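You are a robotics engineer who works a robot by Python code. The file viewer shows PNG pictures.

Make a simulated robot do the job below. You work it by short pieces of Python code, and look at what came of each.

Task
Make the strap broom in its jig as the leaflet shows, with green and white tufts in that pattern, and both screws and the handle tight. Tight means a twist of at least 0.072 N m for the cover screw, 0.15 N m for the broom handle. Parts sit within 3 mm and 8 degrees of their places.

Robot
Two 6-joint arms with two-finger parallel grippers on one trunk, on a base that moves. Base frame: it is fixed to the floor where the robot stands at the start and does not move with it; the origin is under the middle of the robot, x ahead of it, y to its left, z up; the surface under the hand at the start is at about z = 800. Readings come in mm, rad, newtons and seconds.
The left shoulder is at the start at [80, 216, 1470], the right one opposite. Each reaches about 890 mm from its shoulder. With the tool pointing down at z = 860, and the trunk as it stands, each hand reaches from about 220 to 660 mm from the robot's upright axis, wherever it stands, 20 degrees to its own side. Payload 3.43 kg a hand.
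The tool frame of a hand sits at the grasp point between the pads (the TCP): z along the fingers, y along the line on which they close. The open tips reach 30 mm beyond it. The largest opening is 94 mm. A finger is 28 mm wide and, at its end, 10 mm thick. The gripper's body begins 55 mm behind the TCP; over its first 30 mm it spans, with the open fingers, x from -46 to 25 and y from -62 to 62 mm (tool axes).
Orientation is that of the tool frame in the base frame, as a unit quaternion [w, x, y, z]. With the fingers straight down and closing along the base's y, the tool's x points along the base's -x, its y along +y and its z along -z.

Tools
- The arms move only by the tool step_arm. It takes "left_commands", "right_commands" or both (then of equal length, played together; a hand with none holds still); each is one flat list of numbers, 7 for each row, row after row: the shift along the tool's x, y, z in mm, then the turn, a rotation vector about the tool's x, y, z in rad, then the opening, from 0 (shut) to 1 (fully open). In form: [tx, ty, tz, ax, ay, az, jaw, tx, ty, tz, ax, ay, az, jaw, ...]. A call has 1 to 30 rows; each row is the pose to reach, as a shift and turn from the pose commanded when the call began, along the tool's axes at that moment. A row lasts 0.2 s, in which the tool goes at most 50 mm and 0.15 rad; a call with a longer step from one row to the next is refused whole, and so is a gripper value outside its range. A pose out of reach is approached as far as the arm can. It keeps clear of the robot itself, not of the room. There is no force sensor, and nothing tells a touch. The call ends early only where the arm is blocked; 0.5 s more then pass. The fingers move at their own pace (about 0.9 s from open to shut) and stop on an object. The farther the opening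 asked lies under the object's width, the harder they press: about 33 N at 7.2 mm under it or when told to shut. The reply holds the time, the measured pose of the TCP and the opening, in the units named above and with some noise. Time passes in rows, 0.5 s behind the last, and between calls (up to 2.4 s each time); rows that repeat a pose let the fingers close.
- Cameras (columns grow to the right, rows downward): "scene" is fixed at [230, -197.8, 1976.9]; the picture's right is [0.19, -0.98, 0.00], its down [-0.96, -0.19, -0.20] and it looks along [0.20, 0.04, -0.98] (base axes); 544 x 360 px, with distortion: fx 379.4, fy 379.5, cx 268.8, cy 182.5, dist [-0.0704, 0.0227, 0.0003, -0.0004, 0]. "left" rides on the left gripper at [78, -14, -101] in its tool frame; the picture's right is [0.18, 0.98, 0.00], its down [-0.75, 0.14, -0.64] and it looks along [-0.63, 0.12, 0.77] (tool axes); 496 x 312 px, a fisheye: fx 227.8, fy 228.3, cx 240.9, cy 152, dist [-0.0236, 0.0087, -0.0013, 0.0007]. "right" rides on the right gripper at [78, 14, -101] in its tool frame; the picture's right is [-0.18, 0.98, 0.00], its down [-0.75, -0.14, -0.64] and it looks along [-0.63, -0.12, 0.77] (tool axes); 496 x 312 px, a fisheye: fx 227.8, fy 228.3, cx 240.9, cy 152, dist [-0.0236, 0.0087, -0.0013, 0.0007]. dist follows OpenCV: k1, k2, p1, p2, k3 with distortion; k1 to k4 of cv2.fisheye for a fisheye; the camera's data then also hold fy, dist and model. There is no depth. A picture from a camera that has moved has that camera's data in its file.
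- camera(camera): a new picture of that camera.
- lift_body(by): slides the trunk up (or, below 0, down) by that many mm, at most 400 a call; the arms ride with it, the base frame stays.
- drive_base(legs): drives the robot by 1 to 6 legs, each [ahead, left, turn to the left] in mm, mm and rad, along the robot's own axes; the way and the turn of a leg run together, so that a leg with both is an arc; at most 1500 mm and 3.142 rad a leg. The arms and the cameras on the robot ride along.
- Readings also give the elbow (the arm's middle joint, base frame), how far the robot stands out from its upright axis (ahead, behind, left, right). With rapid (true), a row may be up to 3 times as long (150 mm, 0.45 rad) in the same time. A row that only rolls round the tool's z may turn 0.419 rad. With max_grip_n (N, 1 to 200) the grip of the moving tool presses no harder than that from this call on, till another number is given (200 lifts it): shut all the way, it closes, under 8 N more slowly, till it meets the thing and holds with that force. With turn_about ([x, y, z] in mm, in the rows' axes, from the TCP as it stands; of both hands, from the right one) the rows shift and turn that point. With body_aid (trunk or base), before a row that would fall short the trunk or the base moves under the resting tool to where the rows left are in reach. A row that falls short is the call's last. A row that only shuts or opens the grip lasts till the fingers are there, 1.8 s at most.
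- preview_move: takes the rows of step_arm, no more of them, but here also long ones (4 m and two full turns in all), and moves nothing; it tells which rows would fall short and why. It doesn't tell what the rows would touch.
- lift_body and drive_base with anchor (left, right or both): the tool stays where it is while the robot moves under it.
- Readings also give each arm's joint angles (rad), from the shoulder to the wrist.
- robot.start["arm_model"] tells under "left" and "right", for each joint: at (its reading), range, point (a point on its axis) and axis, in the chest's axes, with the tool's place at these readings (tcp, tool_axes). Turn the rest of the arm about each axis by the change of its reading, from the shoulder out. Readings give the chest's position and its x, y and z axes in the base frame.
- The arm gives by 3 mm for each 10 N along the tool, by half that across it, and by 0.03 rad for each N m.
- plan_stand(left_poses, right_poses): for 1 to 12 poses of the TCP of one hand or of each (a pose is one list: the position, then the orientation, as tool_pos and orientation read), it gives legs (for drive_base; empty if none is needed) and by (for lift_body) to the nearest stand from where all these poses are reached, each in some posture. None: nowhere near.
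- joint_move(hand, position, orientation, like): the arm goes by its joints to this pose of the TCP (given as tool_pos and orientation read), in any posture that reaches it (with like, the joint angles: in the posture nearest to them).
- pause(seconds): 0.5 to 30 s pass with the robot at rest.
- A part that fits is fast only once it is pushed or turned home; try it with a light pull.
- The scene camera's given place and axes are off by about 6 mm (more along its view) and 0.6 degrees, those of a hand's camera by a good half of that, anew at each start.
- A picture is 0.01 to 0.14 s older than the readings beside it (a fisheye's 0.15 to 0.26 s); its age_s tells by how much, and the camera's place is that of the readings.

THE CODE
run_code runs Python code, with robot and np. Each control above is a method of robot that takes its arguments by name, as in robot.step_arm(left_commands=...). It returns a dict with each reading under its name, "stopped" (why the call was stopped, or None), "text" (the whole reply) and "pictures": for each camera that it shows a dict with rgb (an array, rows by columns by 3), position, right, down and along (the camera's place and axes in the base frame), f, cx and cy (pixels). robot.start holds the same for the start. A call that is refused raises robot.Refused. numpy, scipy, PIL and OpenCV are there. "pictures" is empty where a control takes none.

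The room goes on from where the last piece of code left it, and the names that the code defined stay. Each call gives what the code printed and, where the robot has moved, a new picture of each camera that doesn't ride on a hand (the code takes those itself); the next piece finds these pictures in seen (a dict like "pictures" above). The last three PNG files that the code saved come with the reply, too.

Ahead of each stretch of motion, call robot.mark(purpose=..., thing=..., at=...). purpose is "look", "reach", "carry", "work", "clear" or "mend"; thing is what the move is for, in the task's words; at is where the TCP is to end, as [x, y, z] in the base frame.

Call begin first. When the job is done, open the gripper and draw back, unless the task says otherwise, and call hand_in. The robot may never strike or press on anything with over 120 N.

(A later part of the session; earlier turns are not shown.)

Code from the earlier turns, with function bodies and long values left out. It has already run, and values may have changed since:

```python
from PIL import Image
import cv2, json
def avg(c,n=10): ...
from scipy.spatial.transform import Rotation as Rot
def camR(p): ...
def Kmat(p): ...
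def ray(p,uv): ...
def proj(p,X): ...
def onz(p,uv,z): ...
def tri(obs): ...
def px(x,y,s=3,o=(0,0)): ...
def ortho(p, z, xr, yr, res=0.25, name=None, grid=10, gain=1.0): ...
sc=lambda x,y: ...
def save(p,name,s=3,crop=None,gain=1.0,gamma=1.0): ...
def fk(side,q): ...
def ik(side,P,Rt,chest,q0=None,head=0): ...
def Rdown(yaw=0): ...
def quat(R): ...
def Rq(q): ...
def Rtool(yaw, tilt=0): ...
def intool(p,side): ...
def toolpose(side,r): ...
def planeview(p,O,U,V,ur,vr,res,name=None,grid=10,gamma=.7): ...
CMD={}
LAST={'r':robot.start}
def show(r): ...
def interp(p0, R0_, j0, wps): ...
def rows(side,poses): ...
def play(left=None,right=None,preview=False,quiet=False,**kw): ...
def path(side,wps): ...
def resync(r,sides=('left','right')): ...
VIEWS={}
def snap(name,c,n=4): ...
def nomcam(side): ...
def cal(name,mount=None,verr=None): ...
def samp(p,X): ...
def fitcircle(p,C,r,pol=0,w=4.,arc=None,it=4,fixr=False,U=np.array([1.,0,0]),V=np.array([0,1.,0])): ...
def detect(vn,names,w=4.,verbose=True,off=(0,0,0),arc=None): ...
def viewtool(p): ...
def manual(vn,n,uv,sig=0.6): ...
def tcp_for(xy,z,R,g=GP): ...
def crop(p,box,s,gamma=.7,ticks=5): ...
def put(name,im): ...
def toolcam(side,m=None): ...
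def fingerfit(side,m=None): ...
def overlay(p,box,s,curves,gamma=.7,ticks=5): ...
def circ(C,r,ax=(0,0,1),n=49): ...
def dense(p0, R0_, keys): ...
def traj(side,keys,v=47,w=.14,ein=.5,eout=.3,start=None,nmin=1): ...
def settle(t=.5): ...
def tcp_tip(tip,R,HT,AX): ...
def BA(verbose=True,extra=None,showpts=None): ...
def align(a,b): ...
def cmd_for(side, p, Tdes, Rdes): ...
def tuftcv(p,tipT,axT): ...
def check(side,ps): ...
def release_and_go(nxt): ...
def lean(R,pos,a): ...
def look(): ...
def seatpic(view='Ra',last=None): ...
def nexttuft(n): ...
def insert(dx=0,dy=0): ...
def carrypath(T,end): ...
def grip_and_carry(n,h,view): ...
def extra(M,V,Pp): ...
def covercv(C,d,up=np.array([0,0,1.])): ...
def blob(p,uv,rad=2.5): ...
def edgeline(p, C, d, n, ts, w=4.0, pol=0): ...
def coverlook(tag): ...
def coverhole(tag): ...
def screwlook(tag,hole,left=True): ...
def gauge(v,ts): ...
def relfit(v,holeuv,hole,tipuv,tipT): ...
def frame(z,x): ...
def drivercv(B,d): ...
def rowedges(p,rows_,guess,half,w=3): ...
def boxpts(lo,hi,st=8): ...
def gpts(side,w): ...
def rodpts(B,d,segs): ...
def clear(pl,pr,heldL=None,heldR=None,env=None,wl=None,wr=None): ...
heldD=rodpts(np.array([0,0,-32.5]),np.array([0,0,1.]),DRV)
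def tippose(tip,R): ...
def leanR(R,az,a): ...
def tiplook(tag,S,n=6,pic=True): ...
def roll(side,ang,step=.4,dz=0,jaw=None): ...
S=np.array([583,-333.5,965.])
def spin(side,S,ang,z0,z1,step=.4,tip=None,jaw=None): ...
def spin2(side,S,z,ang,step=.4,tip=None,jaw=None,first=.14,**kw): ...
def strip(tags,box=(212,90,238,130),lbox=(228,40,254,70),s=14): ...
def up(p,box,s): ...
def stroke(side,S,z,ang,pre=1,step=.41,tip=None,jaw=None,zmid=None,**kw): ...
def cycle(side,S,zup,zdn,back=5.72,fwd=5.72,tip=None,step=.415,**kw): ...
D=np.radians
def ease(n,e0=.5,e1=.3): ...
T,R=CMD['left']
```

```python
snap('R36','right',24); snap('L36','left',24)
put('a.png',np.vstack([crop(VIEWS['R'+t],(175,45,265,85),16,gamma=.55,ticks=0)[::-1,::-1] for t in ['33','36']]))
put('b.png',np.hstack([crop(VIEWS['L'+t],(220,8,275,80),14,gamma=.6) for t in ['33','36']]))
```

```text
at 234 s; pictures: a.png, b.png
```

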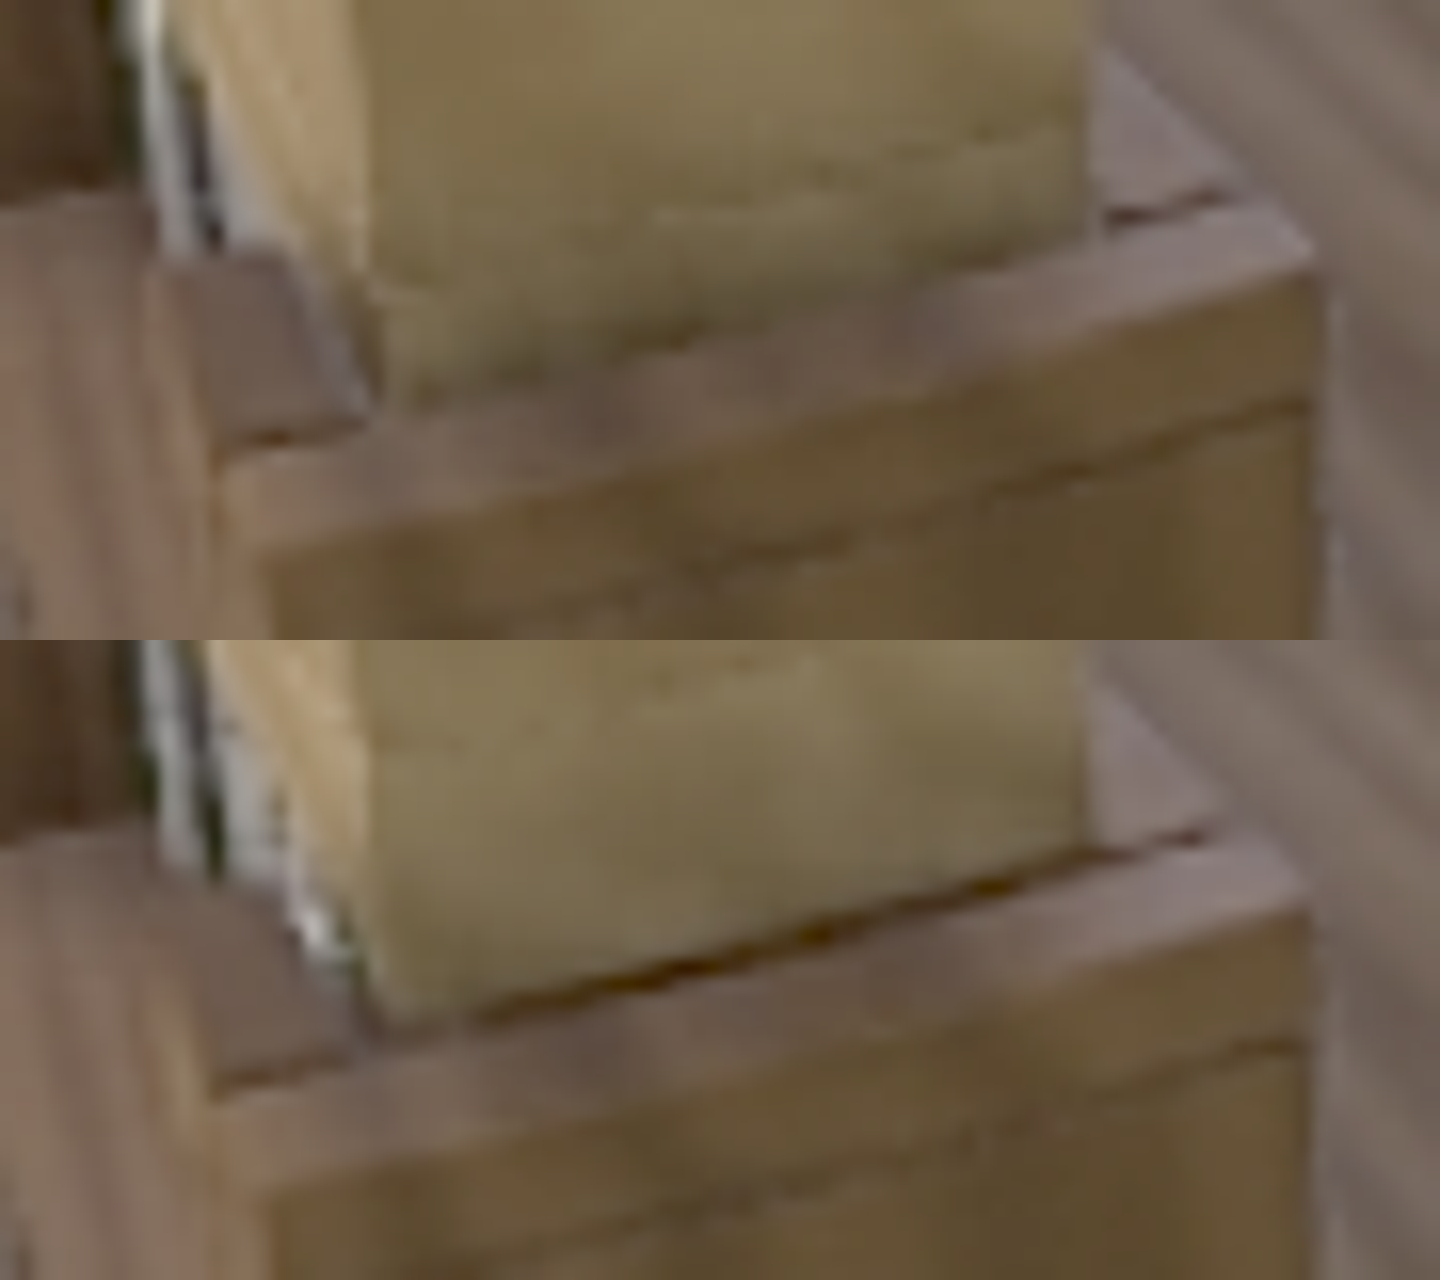

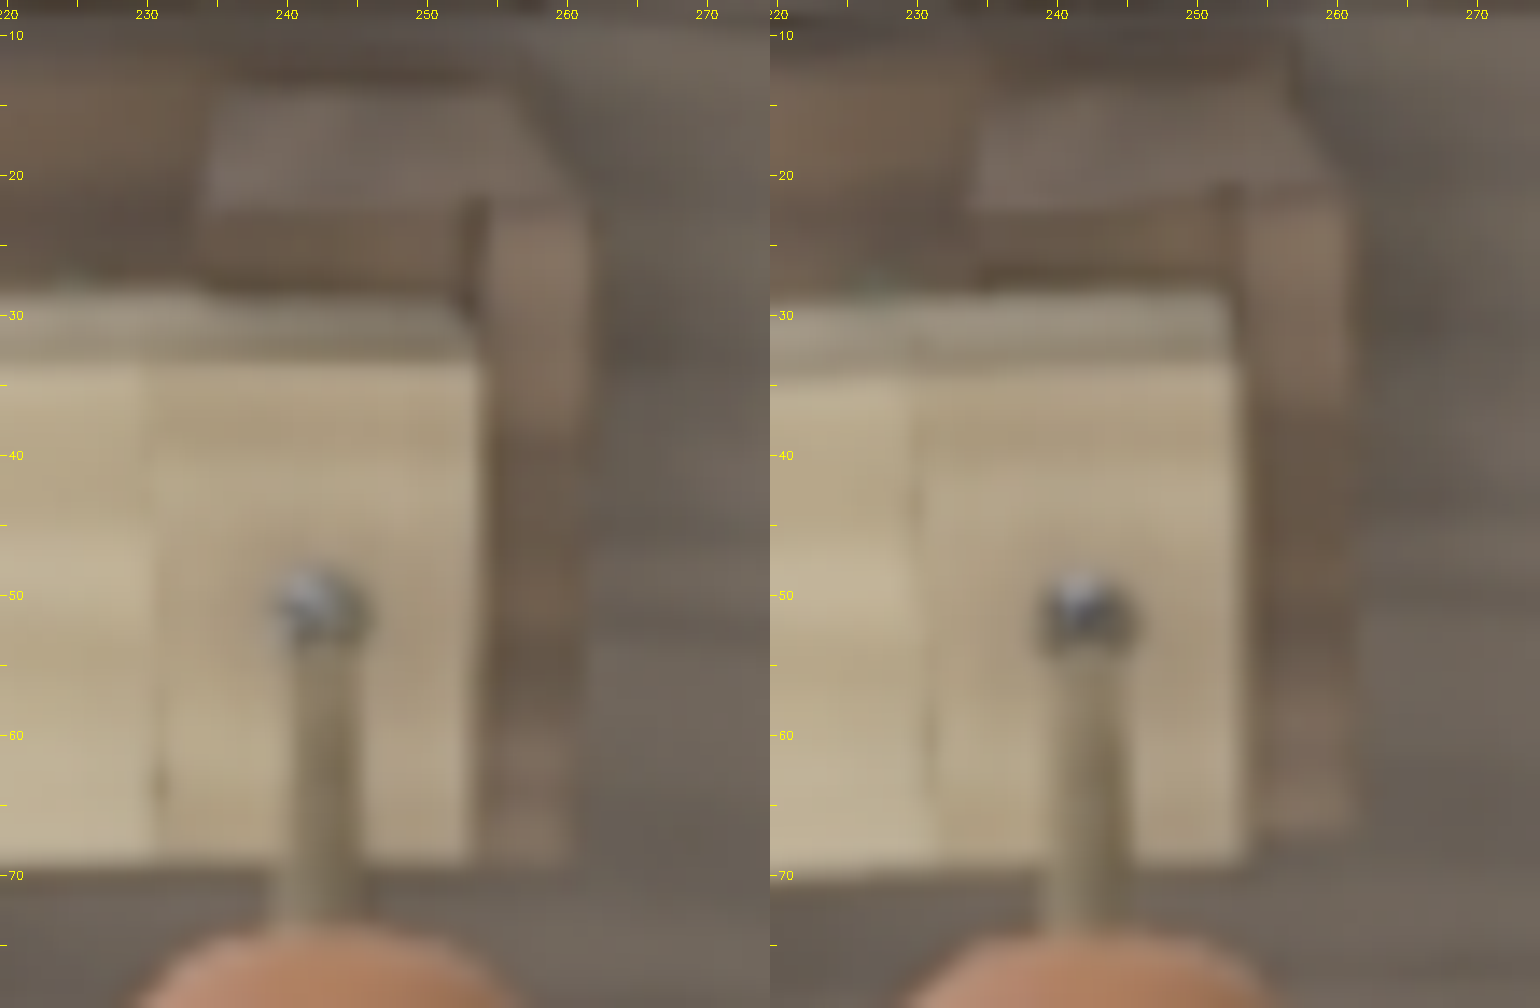

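```python
T,R=CMD['left']; print(T)
def P_(dx,dy,z): return (np.array([T[0]+dx,T[1]+dy,z]),R,.1)
r=play(left=[P_(-.3,1.0,1143.5),P_(-.6,3.0,1143.5),P_(-.6,3.0,1141),P_(-.6,2.4,1138),P_(-.6,2.0,1136.5)])
l,q=tiplook('37',S,n=10,pic=False)
put('a.png',np.hstack([crop(VIEWS['R'+t],(185,40,285,150),6,ticks=0)[::-1,::-1] for t in ['33','36','37']]))
```

```text
[ 581.44 -331.94 1138.5 ]
left [ 580.2 -330.9 1134.6] w 30.0 err [-0.64 -0.96 -1.9 ] [-8.  3. -3.] q [-0.59, 0.82, 0.0, 1.047, 0.009, -1.866, -2.787]
right [ 554.1 -411.3 1017.1] w 61.8 err [ 2.1  0.7 -2.9] [0. 0. 2.] q [0.262, 0.342, 0.0, 1.33, 0.737, -1.751, -1.616]
t 235.3 stopped None base [-4.2, -208.6, 0.004] chest [-2.2, -209.2, 1503.6]
tip model [ 582.5  -332.84  962.19]
at 235 s; pictures: scene, a.png
```

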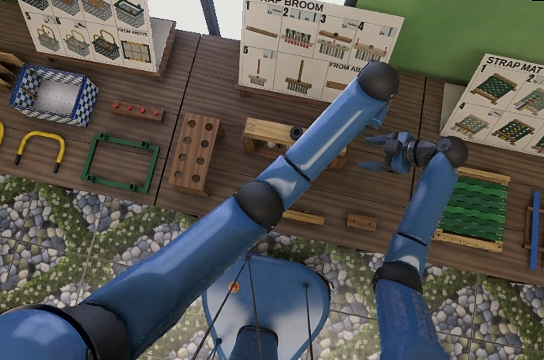

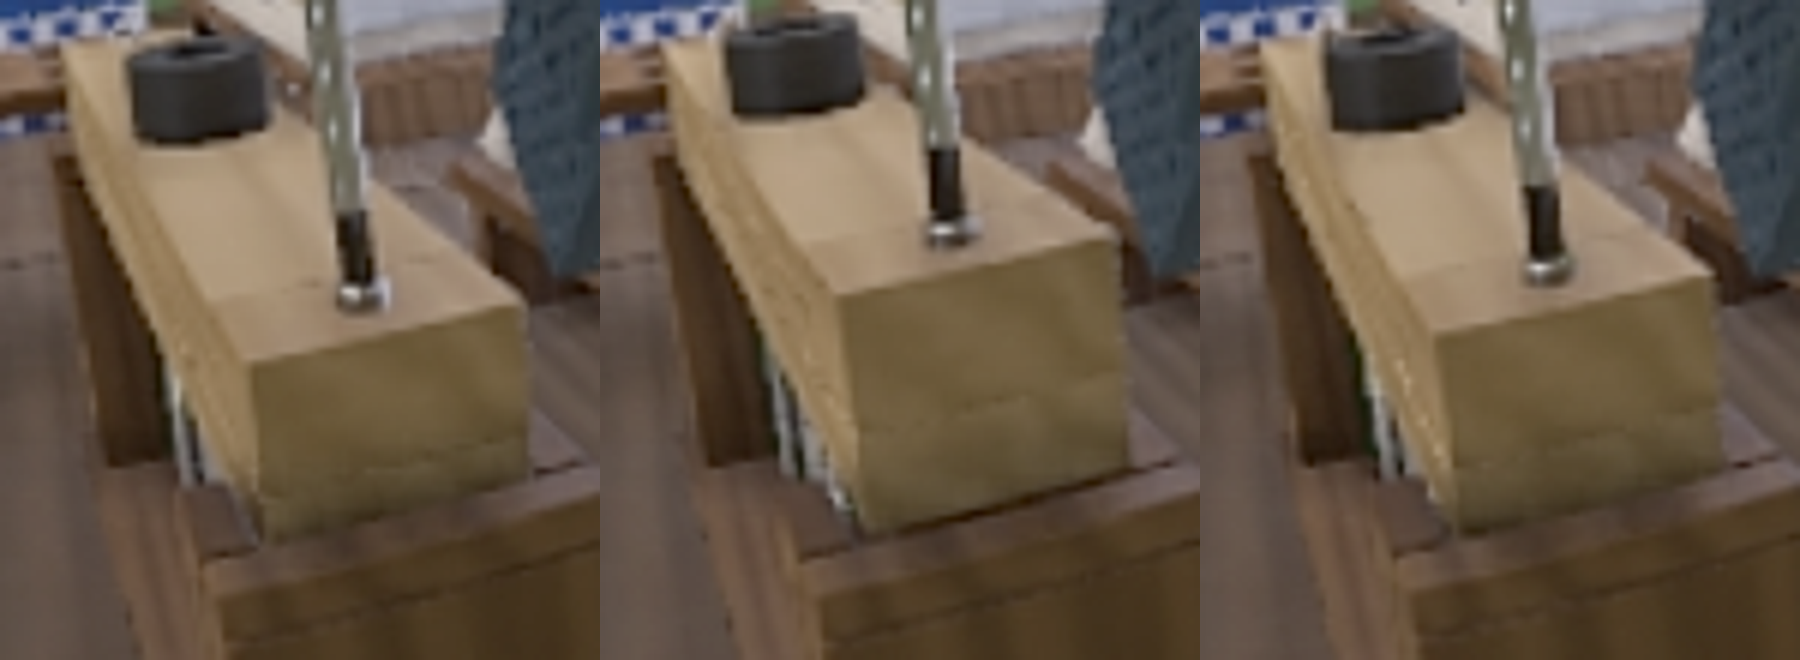

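```python
def lag(r,cmd,side='left'):
    q=np.array(r[side+'_joint angles']); p,Rq,_=fk(side,q)
    Rb=Rot.from_euler('z',r['robot x, y, heading'][2]).as_matrix()
    e1=Rot.from_matrix(Rb@Rq@cmd[1].T).as_rotvec()*1000
    T,R=toolpose(side,r); e2=Rot.from_matrix(R@cmd[1].T).as_rotvec()*1000
    return e1,e2,q
for t in ['14','15','16','18','20','22','23','24','25','26','27','28','29','30','31','32','33','34','35','36','37']:
    v=VIEWS['L'+t]; e1,e2,q=lag(v['read'],v['cmd']); e3=Rot.from_matrix(camR(v)@nomcam('left')[1].T@v['cmd'][1].T).as_rotvec()*1000
    print(t,e1.round(1),e2.round(1),e3.round(1),q[6])
print(LAST['r']['text'])
```

```text
14 [-2.7 -0.8  2.1] [-4.3  1.   2.4] [-2.4 -1.1  1.9] 2.337
15 [-2.2  0.   2.1] [-4.3  1.   2.4] [-2.8 -0.1  1.7] 2.339
16 [-6.1 -5.8  2.1] [-5.1 -6.1  2.4] [-4.6 -4.9  0.5] 2.339
18 [ 2.3 -1.8  6.3] [ 2.2 -1.8  7.7] [ 2.  -3.1  8. ] 0.775
20 [ 6.  -6.7  6.1] [ 7.4 -6.7  5.6] [ 6.9 -6.2  5.9] -2.726
22 [-0.7 -4.6  0.1] [-1.7 -3.6 -0.3] [-0.4 -1.6 -1.8] 2.869
23 [-1.1 -1.9 -1.5] [-0.8 -1.8 -0.3] [-0.  -0.5 -2. ] 2.857
24 [-1.6  0.9  1.9] [-1.9  0.5  3.5] [0.4 0.4 4.3] 0.068
25 [-5.7 -0.   2. ] [-6.   0.8  3.2] [-6.   0.9  0.6] -2.803
26 [-0.5  2.5  1.9] [0.8 1.8 2.8] [0.5 2.2 1.9] 2.896
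27 [-4.6  1.7  5.1] [-1.7  2.3  5.1] [-3.   3.3  4.2] -2.82
28 [ 2.8 -4.5  3.9] [ 1.4 -4.2  5.1] [ 1.7 -3.4  3.3] -2.817
29 [ 0.4 -2.9 -1. ] [-0.3 -2.  -0.9] [ 0.5 -3.2 -1.5] -2.824
30 [ 2.1 -0.4  6. ] [ 4.  -0.5  7.1] [4.2 0.6 5.8] -2.815
31 [-3.5  3.4  5.2] [-2.6  3.7  5.6] [-5.9  0.3  7.5] -0.396
32 [-5.1  4.4 -0.4] [-5.3  3.4  2.1] [-6.1  3.5  0.3] -1.199
33 [-3.   0.6 10.6] [-4.2 -1.4  9. ] [-2.9 -0.3  9.1] -2.813
34 [ 0.4 -2.9 10. ] [-0.5 -4.   9.5] [-0.2 -3.5 11.7] -2.773
35 [-1.2  6.6  2.9] [0.7 6.  5.3] [3.8 8.5 5.2] -2.782
36 [1.2 5.  4.9] [0.2 2.  5.3] [1.1 3.7 7.1] -2.779
37 [-7.8  3.7 -0.2] [-7.7  2.9 -2.7] [-7.3  5.8 -1.6] -2.787
clock: 235.3
left_tool_pos: [580.2, -330.9, 1134.6]
left_orientation: [0.004, 0.993, -0.118, -0.001]
left_width: 30.0
left_joint angles: [-0.59, 0.82, 0.0, 1.047, 0.009, -1.866, -2.787]
left_elbow: [317.1, -154.4, 1284.0]
right_tool_pos: [554.1, -411.3, 1017.1]
right_orientation: [0.266, -0.625, 0.693, 0.24]
right_width: 61.8
right_joint angles: [0.262, 0.342, 0.0, 1.33, 0.737, -1.751, -1.616]
right_elbow: [228.2, -466.0, 1173.1]
left joints allow a turn about the tool's z of: [0.175, -5.76]
trunk travel left (down, up): [-836.0, 4.0]
robot x, y, heading: [-4.2, -208.6, 0.004]
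stands out: [686.0, 335.0, 335.0, 398.0]
chest position: [-2.2, -209.2, 1503.6]
chest axes: [[1.0, 0.0046, -0.0006], [-0.0046, 1.0, 0.0004], [0.0006, -0.0004, 1.0]]
at 235 s; pictures: none, as the robot has not moved
```

```python
def holdpose(S,yaw,tilt,back,w=26,z=957.2):
    R=Rtool(yaw,tilt); d=np.array([np.cos(yaw),np.sin(yaw),0])
    low=np.array([S[0],S[1],z])-d*back
    return low-R@np.array([16,0,30.]),R
Tl=np.array([580.3,-331.8,1132]); Rl=CMD['left'][1]
for tilt in (42,50,56,62):
    Th,Rh_=holdpose(S,D(88),D(tilt),7)
    PR=traj('right',[(Th+[0,-4,8],Rh_,.28,8),(Th,Rh_,.28)],v=25,nmin=5)
    print(tilt,Th); check('right',PR); clear([(Tl,Rl,.1)],PR,heldL=heldD,wl=30,wr=26)
```

```text
42 [ 582.47 -348.67  990.2 ]
rows 5 margins [1.62 1.5  1.06 2.13 0.27 1.34] err 0.0 q end [ 0.13  0.44  0.    1.09  0.73 -1.6  -1.66]
hands / left-env / right-env / table
 [[ 41  21   9   6   3]
 [  1   1   1   1   1]
 [ 52  34  16   6   0]
 [164 164 164 164 161]]
50 [ 582.31 -353.18  988.74]
rows 5 margins [1.61 1.51 0.95 2.   0.27 1.25] err 0.0 q end [ 0.17  0.46  0.    0.98  0.86 -1.59 -1.75]
hands / left-env / right-env / table
 [[ 41  22  10   7   7]
 [  1   1   1   1   1]
 [ 53  34  16   6   0]
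 [164 164 164 164 161]]
56 [ 582.2  -356.41  987.24]
rows 5 margins [1.61 1.51 0.83 1.9  0.27 1.17] err 0.0 q end [ 0.21  0.5   0.    0.87  0.96 -1.59 -1.83]
hands / left-env / right-env / table
 [[ 41  23  11   7   7]
 [  1   1   1   1   1]
 [ 53  34  15   6   0]
 [164 164 164 163 158]]
62 [ 582.09 -359.46  985.41]
rows 5 margins [1.6  1.51 0.68 1.81 0.27 1.07] err 0.0 q end [ 0.23  0.54  0.    0.72  1.05 -1.59 -1.93]
hands / left-env / right-env / table
 [[ 42  24  12   8   8]
 [  1   1   1   1   1]
 [ 53  34  15   6   0]
 [164 164 164 148 142]]
at 235 s; pictures: none, as the robot has not moved
```

```python
Th,Rh_=holdpose(S,D(88),D(52),7,z=958.0)
PR=traj('right',[(Th+[0,-30,17],Rh_,.28,12),(Th+[0,-3,6],Rh_,.28,4),(Th,Rh_,.28)],v=22,w=.08,nmin=6)
T,R=CMD['left']
def LP(z,a): 
    Rk=R@Rot.from_euler('z',a).as_matrix(); p=tippose([583.2,-332.6,0],Rk); p[2]=z; return (p,Rk,.1)
PL=[LP(1133.5,0),LP(1130,0),LP(1127,0),LP(1126.5,.08),LP(1126.5,.16)]
check('right',PR); clear(PL,PR,heldL=heldD,wl=30,wr=26); print(np.array([p[0] for p in PR]))
robot.mark(purpose='mend',thing='cover, held down to free the screwdriver',at=[float(v) for v in Th])
r=play(left=PL,right=PR)
print(lag(r,CMD['left']))
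snap('R38','right',10); snap('L38','left',10)
save(VIEWS['R38'],'a.png',3); put('b.png',np.hstack([crop(VIEWS['L'+t],(200,8,310,110),8) for t in ['33','38']]))
```

```text
rows 6 margins [1.6  1.51 0.92 1.97 0.27 1.23] err 0.0 q end [ 0.18  0.47  0.    0.95  0.89 -1.59 -1.78]
hands / left-env / right-env / table
 [[ 45  34  23   9   7   7]
 [  1   1   1   0   1   1]
 [ 56  44  31  14   6   1]
 [166 162 160 159 159 159]]
[[ 557.42 -407.04 1017.51]
 [ 568.26 -397.11 1012.52]
 [ 578.91 -385.87 1007.02]
 [ 582.27 -369.35 1000.  ]
 [ 582.27 -357.01  993.89]
 [ 582.27 -354.28  989.08]]
left [ 579.8 -330.6 1131.3] w 30.0 err [-0.43  0.55  4.8 ] [-5. -3.  3.] q [-0.593, 0.82, 0.0, 1.031, 0.003, -1.848, -2.941]
right [ 583.7 -352.8  988.8] w 26.0 err [ 1.43  1.48 -0.28] [ 0. -1. -2.] q [0.182, 0.475, 0.0, 0.949, 0.894, -1.588, -1.773]
t 237.6 stopped None base [-4.3, -208.6, 0.004] chest [-4.8, -209.0, 1502.6]
(array([-4.1 , -1.07,  4.64]), array([-4.71, -3.14,  3.4 ]), array([-0.59,  0.82,  0.  ,  1.03,  0.  , -1.85, -2.94]))
at 238 s; pictures: scene, a.png, b.png
```

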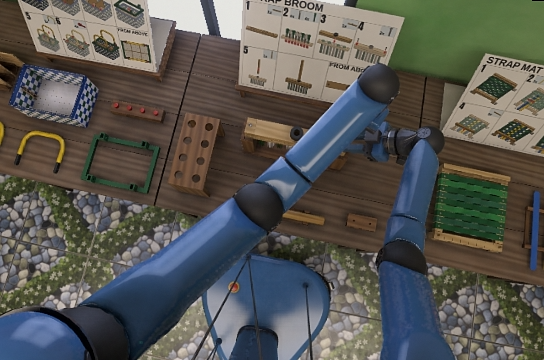

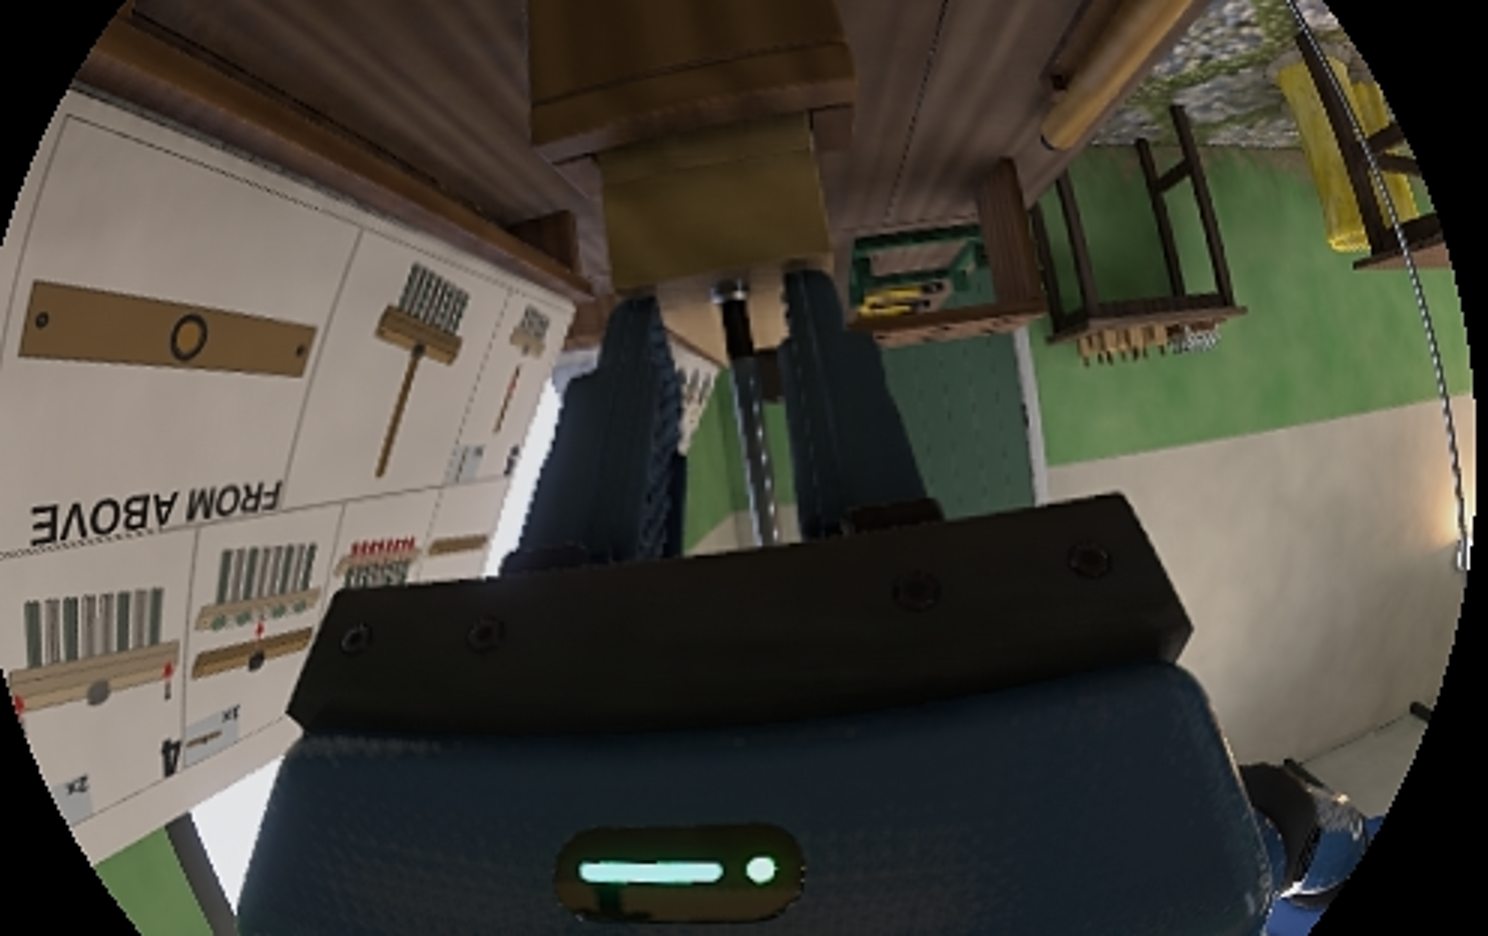

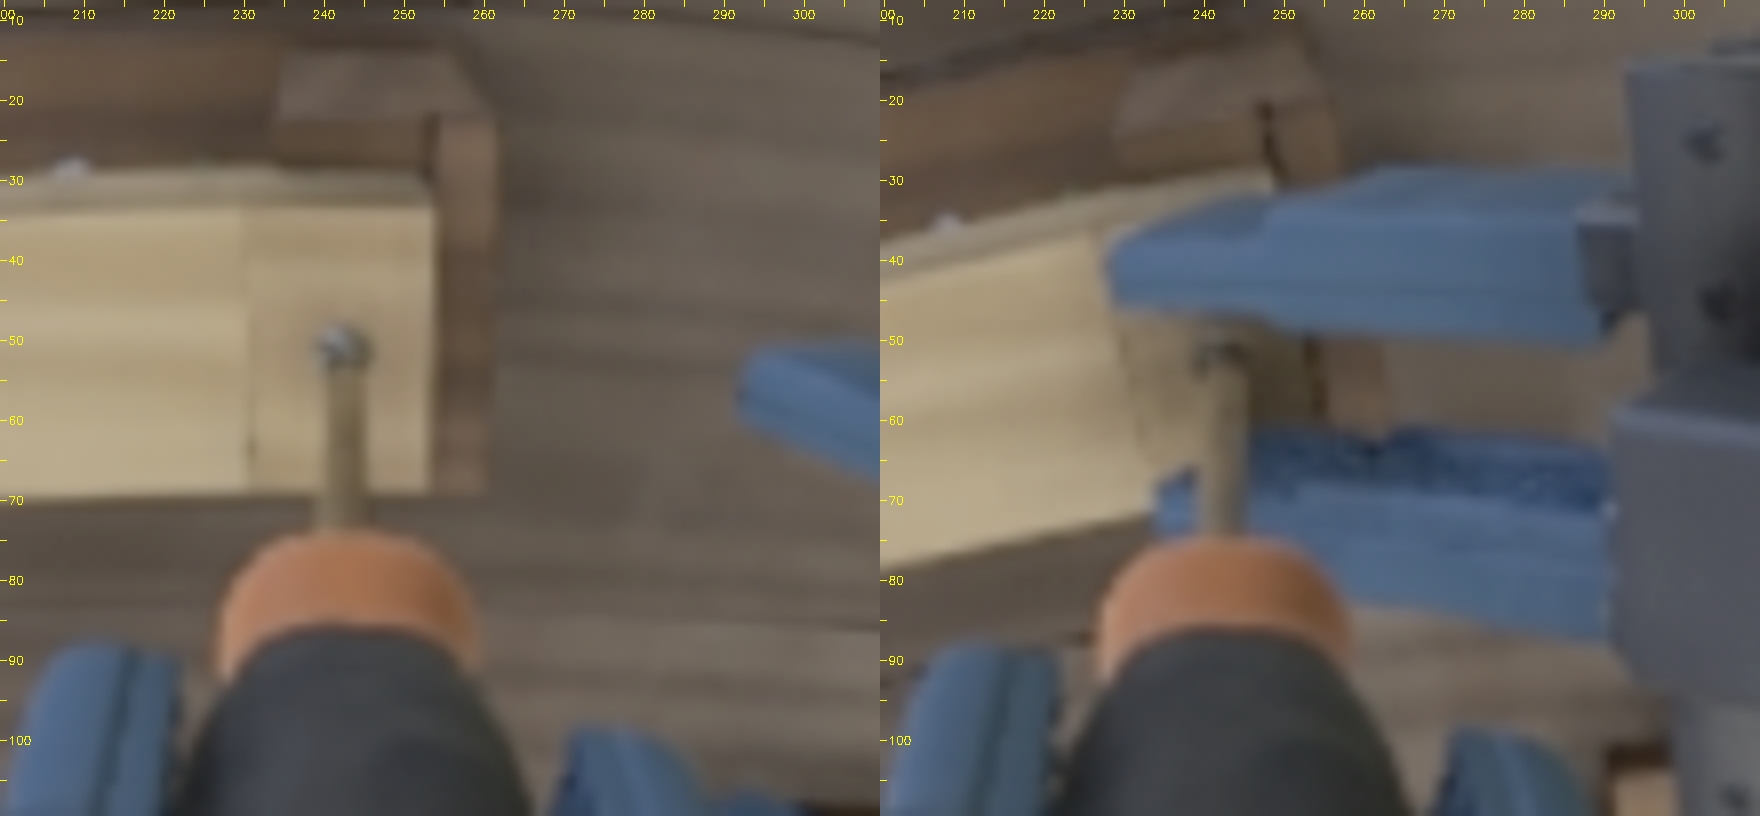

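```python
snap('R38','right',30)
put('a.png',crop(VIEWS['R38'],(195,30,295,135),12,gamma=.55,ticks=0)[::-1,::-1].copy())
q=cal('R38'); print(q['position'],proj(q,np.array([[583,-333.5,957.2],[583,-333.5,960.2],[583,-347,957.2],[583,-347,933.2]])))
```

```text
[ 566.13 -478.53  990.75] [[241.59  94.34]
 [242.25  98.75]
 [238.25  89.79]
 [232.83  53.58]]
at 238 s; pictures: a.png
```

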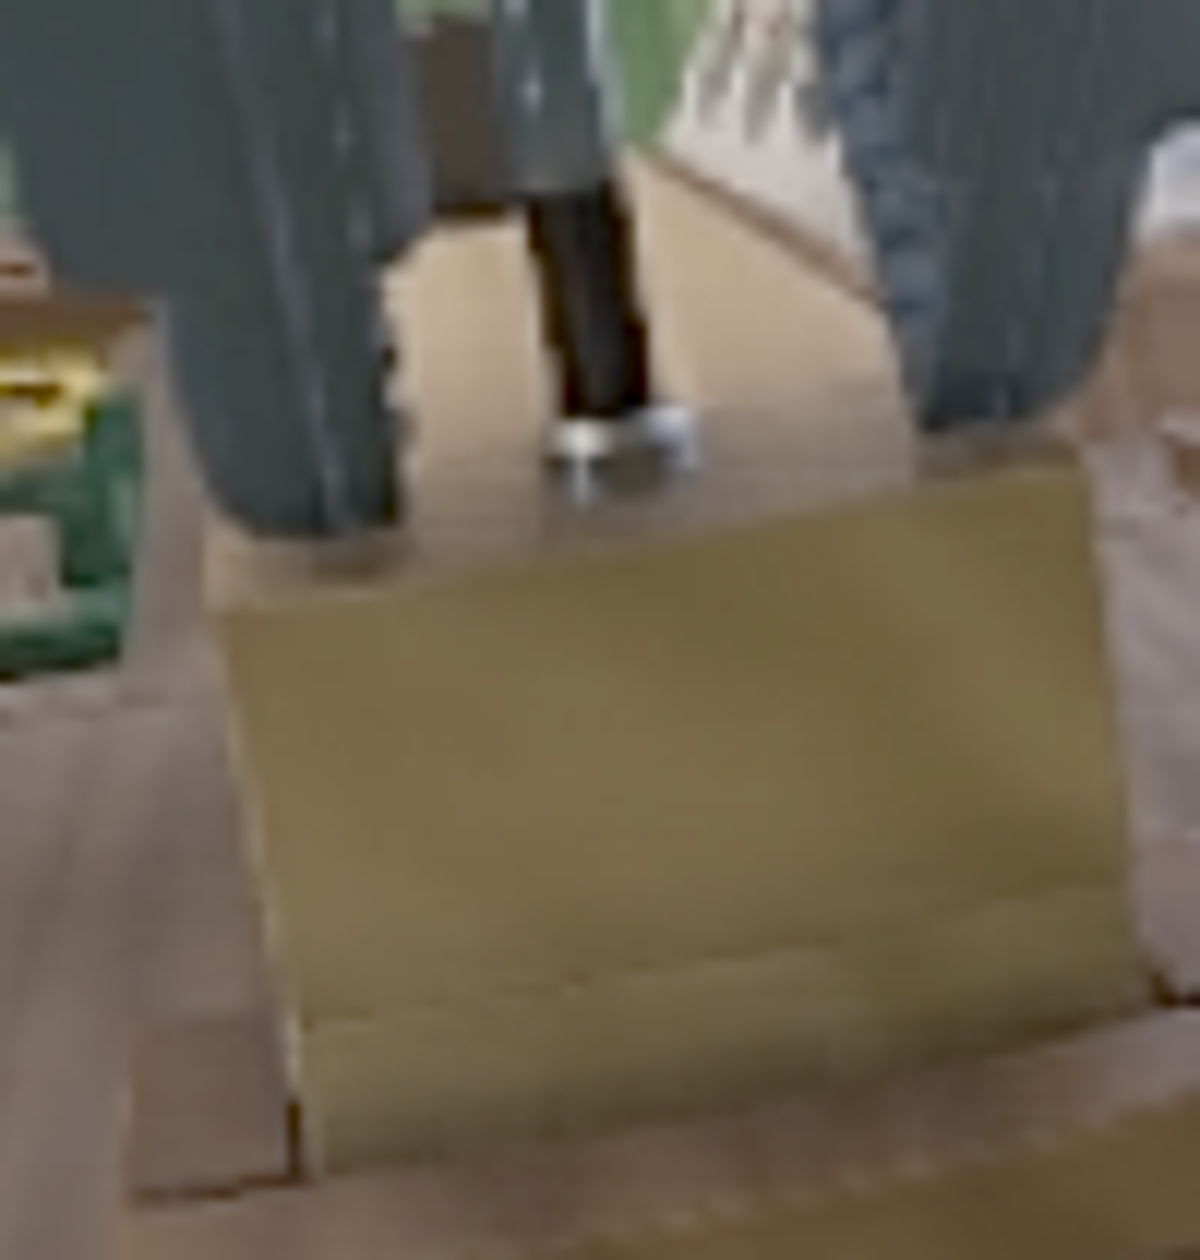

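```python
T,R=CMD['left']
robot.mark(purpose='clear',thing='right cover screw',at=[float(T[0]),float(T[1]),1139.])
r=play(left=[(np.array([T[0],T[1],z]),R,.1) for z in (1132,1136,1139)])
print(lag(r,CMD['left']))
snap('R39','right',20); snap('L39','left',10)
def near(tags,box=(215,60,275,135),s=10): put('a.png',np.hstack([crop(VIEWS['R'+t],box,s,gamma=.55,ticks=0)[::-1,::-1] for t in tags]))
near(['38','39'])
```

```text
left [ 579.  -331.1 1134.9] w 30.0 err [-1.23  0.05 -4.1 ] [-4.  3.  1.] q [-0.595, 0.819, 0.0, 1.049, 0.003, -1.866, -2.944]
right [ 585.3 -352.   991.9] w 26.0 err [3.03 2.28 2.82] [ 3. -2. -0.] q [0.182, 0.475, 0.0, 0.958, 0.899, -1.595, -1.768]
t 238.6 stopped None base [-4.2, -208.6, 0.004] chest [-2.2, -210.0, 1503.6]
(array([-3.53, -0.25, -0.41]), array([-3.53,  2.74,  1.44]), array([-0.59,  0.82,  0.  ,  1.05,  0.  , -1.87, -2.94]))
at 239 s; pictures: scene, a.png
```

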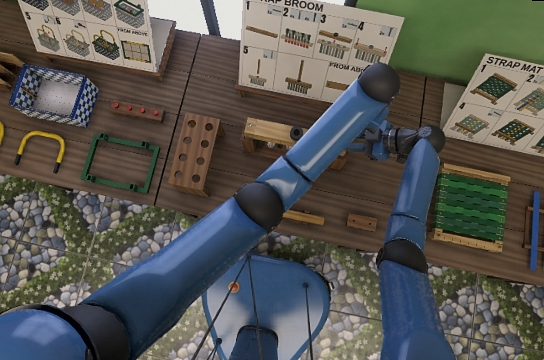

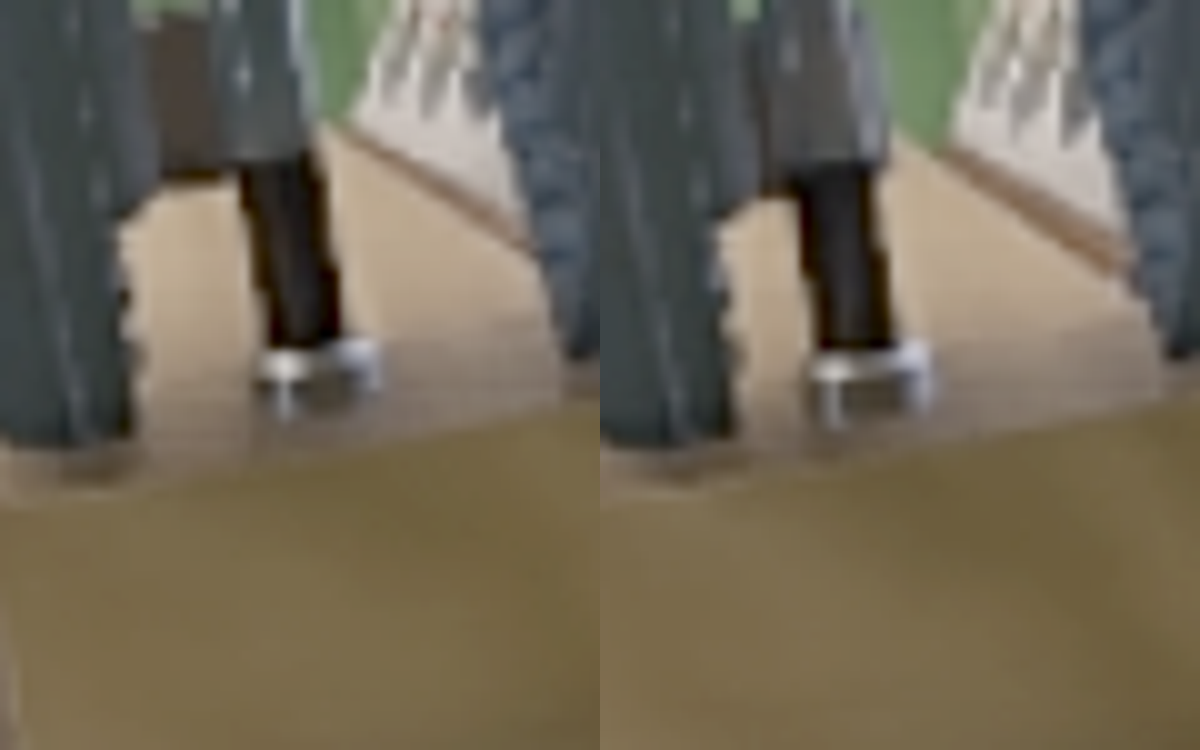

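```python
from scipy.ndimage import gaussian_filter, shift as ndshift
ims=[]
for t in ['25','28','30','33','34','35','37','38']:
    a=VIEWS['L'+t]['f32'].mean(2); h=(a-gaussian_filter(a,4))[70:185,220:275]
    im=np.clip(128+h*22,0,255).astype(np.uint8); im=np.array(Image.fromarray(im).resize((55*4,115*4*2//2),Image.BICUBIC))
    im=cv2.cvtColor(im,cv2.COLOR_GRAY2RGB); cv2.putText(im,t,(90,20),0,.7,(255,0,0),2); ims.append(im)
put('a.png',np.array(Image.fromarray(np.vstack([np.hstack(ims[:4]),np.hstack(ims[4:])])).resize((1320,1380),Image.BICUBIC)))
# head height against the cover's front edge, and black band's top
def edge(prof,x0):
    g=np.abs(np.diff(prof)); k=np.argmax(g); a,b=max(k-1,0),min(k+2,len(g)); return x0+.5+(g[a:b]*np.arange(a,b)).sum()/g[a:b].sum()
for t in ['24','25','27','28','29','30','31','32','33','34']:
    a=VIEWS['R'+t]['f32']; L=a.mean(2)
    ce=np.mean([edge(L[88:99,c],88) for c in range(216,232)])
    bt=np.mean([edge(L[110:123,c],110) for c in (225,226)])
    sat=(a[...,0]-a[...,2])[94:108,219:230]; w=np.clip(40-sat,0,None)[:, [0,1,2,8,9,10]]
    print(t,'cover edge %.2f  band top %.2f (%.2f)  head mid %.2f (%.2f)'%(ce,bt,bt-ce,(w.sum(1)*np.arange(94,108)).sum()/w.sum(),(w.sum(1)*np.arange(94,108)).sum()/w.sum()-ce))
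```

```text
24 cover edge 94.99  band top 117.80 (22.80)  head mid 102.62 (7.63)
25 cover edge 94.06  band top 117.40 (23.34)  head mid 103.03 (8.97)
27 cover edge 94.66  band top 116.76 (22.10)  head mid 102.60 (7.94)
28 cover edge 94.44  band top 115.75 (21.31)  head mid 102.38 (7.93)
29 cover edge 94.83  band top 115.38 (20.55)  head mid 102.37 (7.54)
30 cover edge 95.21  band top 114.47 (19.26)  head mid 101.75 (6.54)
31 cover edge 95.05  band top 114.17 (19.12)  head mid 101.23 (6.18)
32 cover edge 94.95  band top 113.65 (18.70)  head mid 101.28 (6.34)
33 cover edge 94.97  band top 114.23 (19.27)  head mid 101.47 (6.51)
34 cover edge 94.72  band top 113.61 (18.89)  head mid 101.14 (6.42)
at 239 s; pictures: a.png
```

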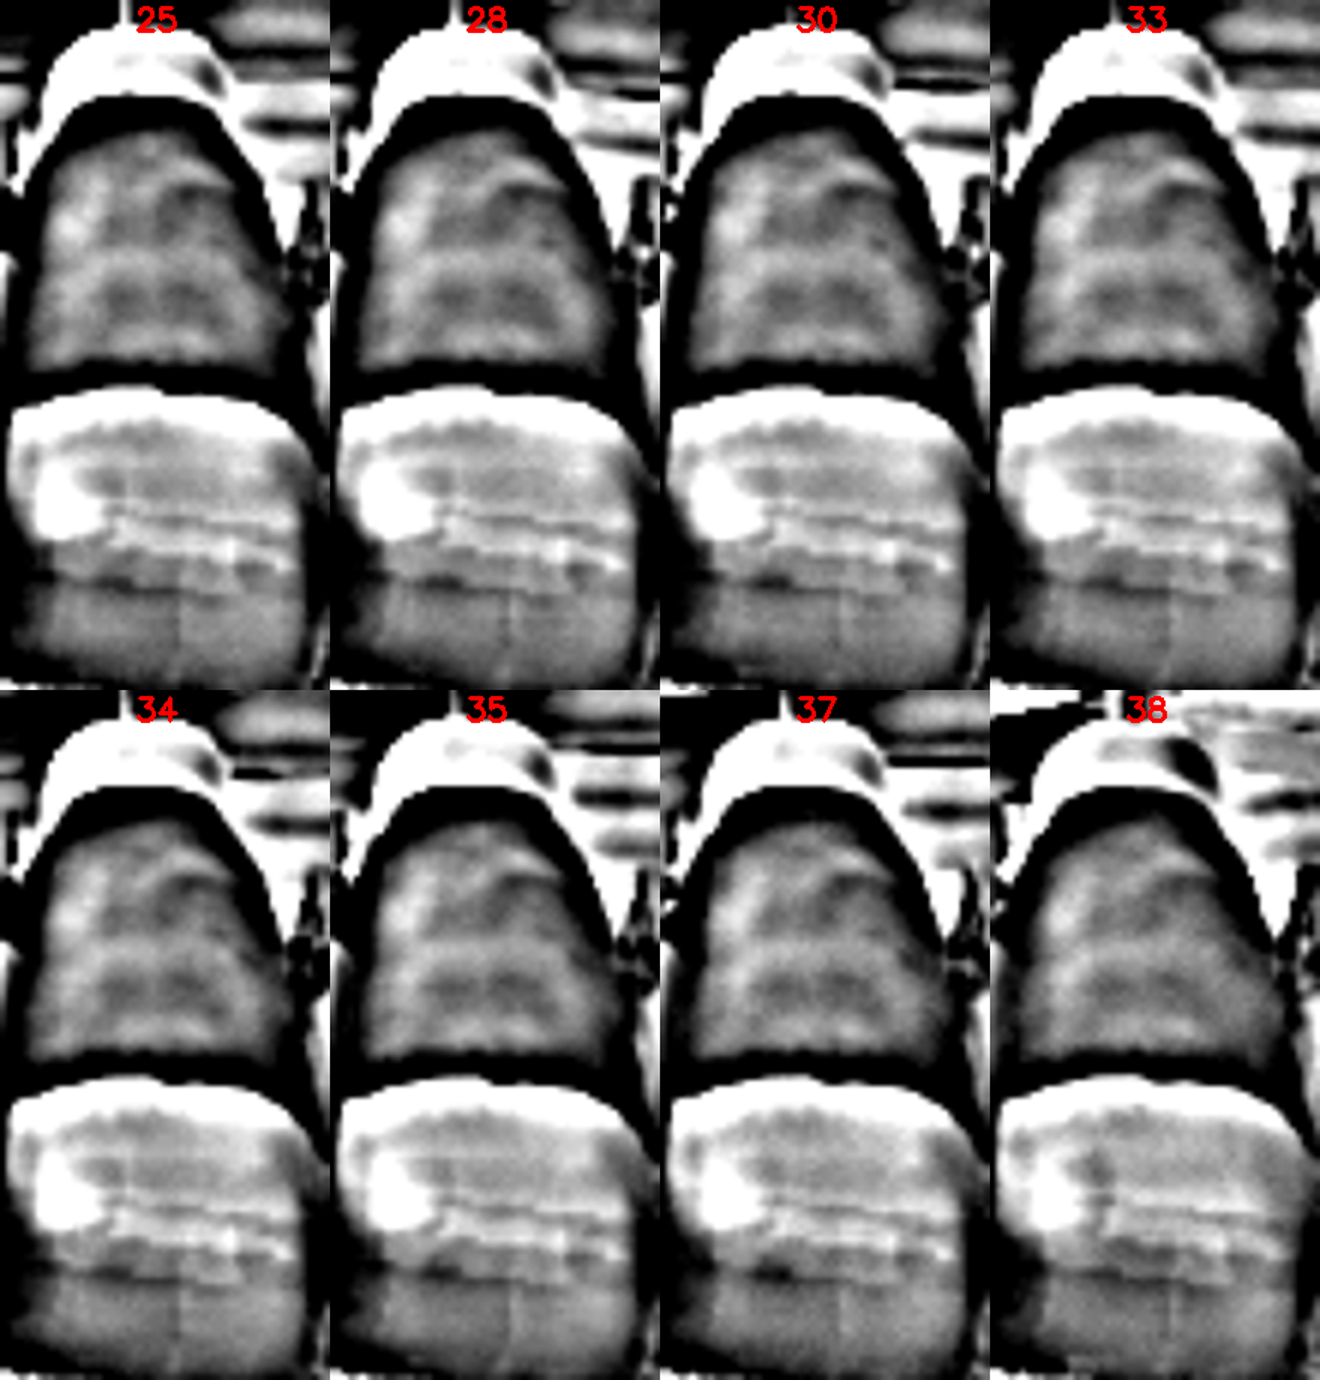

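```python
r=stroke('left',[583.2,-332.6],1139.0,-.06,pre=0,step=.03)
print(lag(r,CMD['left']))
snap('R40','right',20); snap('L40','left',10)
near(['38','39','40'])
```

```text
left [ 580.  -331.9 1140.2] w 29.9 err [-0.15 -0.57  1.2 ] [ 4.  1. -4.] q [-0.597, 0.827, 0.0, 1.044, -0.003, -1.873, -2.889]
right [ 584.3 -353.   988.5] w 26.0 err [ 2.03  1.28 -0.58] [-1.  0. -1.] q [0.18, 0.475, 0.0, 0.951, 0.894, -1.59, -1.772]
t 239.3 stopped None base [-4.3, -208.5, 0.004] chest [-2.7, -209.7, 1503.7]
(array([ 3.46, -0.12, -5.64]), array([ 4.28,  1.31, -3.65]), array([-0.6 ,  0.83,  0.  ,  1.04, -0.  , -1.87, -2.89]))
at 239 s; pictures: scene, a.png
```

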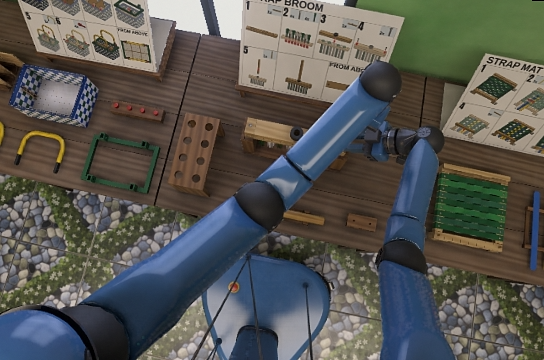

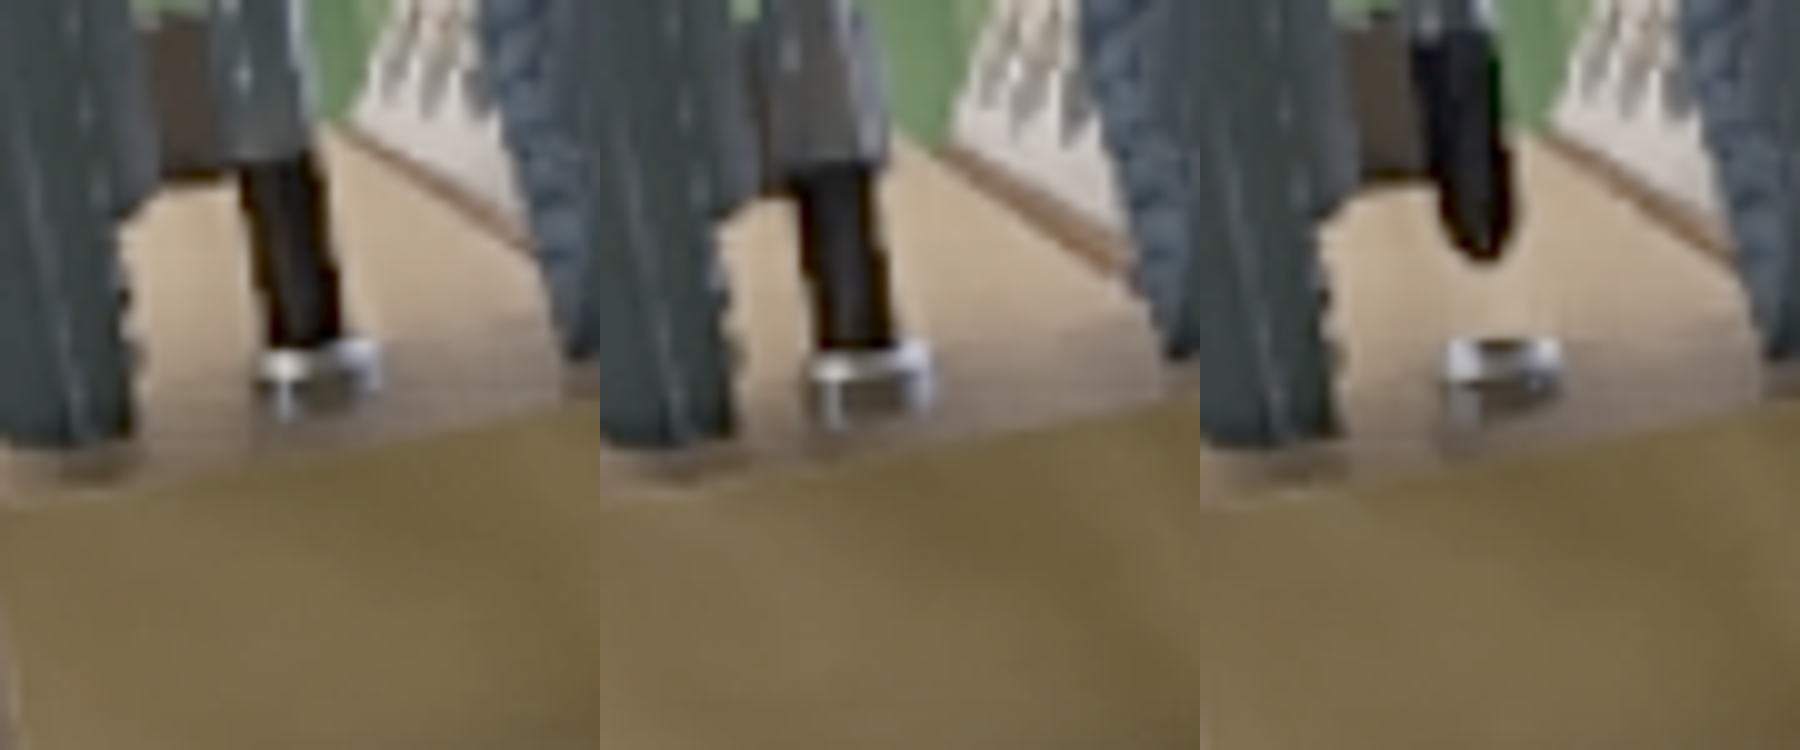

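```python
robot.mark(purpose='work',thing='right cover screw',at=[583,-333,1127])
r=cycle('left',[583.2,-332.7],1138.0,1127.0,back=3.1,fwd=1.9,step=.39)
print(lag(r,CMD['left']))
snap('R41','right',20); snap('L41','left',10)
near(['38','40','41'])
```

```text
left [ 579.1 -336.  1132.5] w 29.9 err [-1.81 -0.92  5.5 ] [5. 4. 5.] q [-0.6, 0.84, 0.0, 1.0, 0.0, -1.843, -1.674]
right [ 583.7 -351.3  990.4] w 26.0 err [1.43 2.98 1.32] [-4. -0.  0.] q [0.18, 0.475, 0.0, 0.951, 0.894, -1.588, -1.772]
t 242.7 stopped None base [-4.3, -208.6, 0.004] chest [-3.6, -208.7, 1503.4]
(array([1.66, 2.28, 5.47]), array([4.61, 4.33, 4.83]), array([-0.6 ,  0.84,  0.  ,  1.  ,  0.  , -1.84, -1.67]))
at 243 s; pictures: scene, a.png
```

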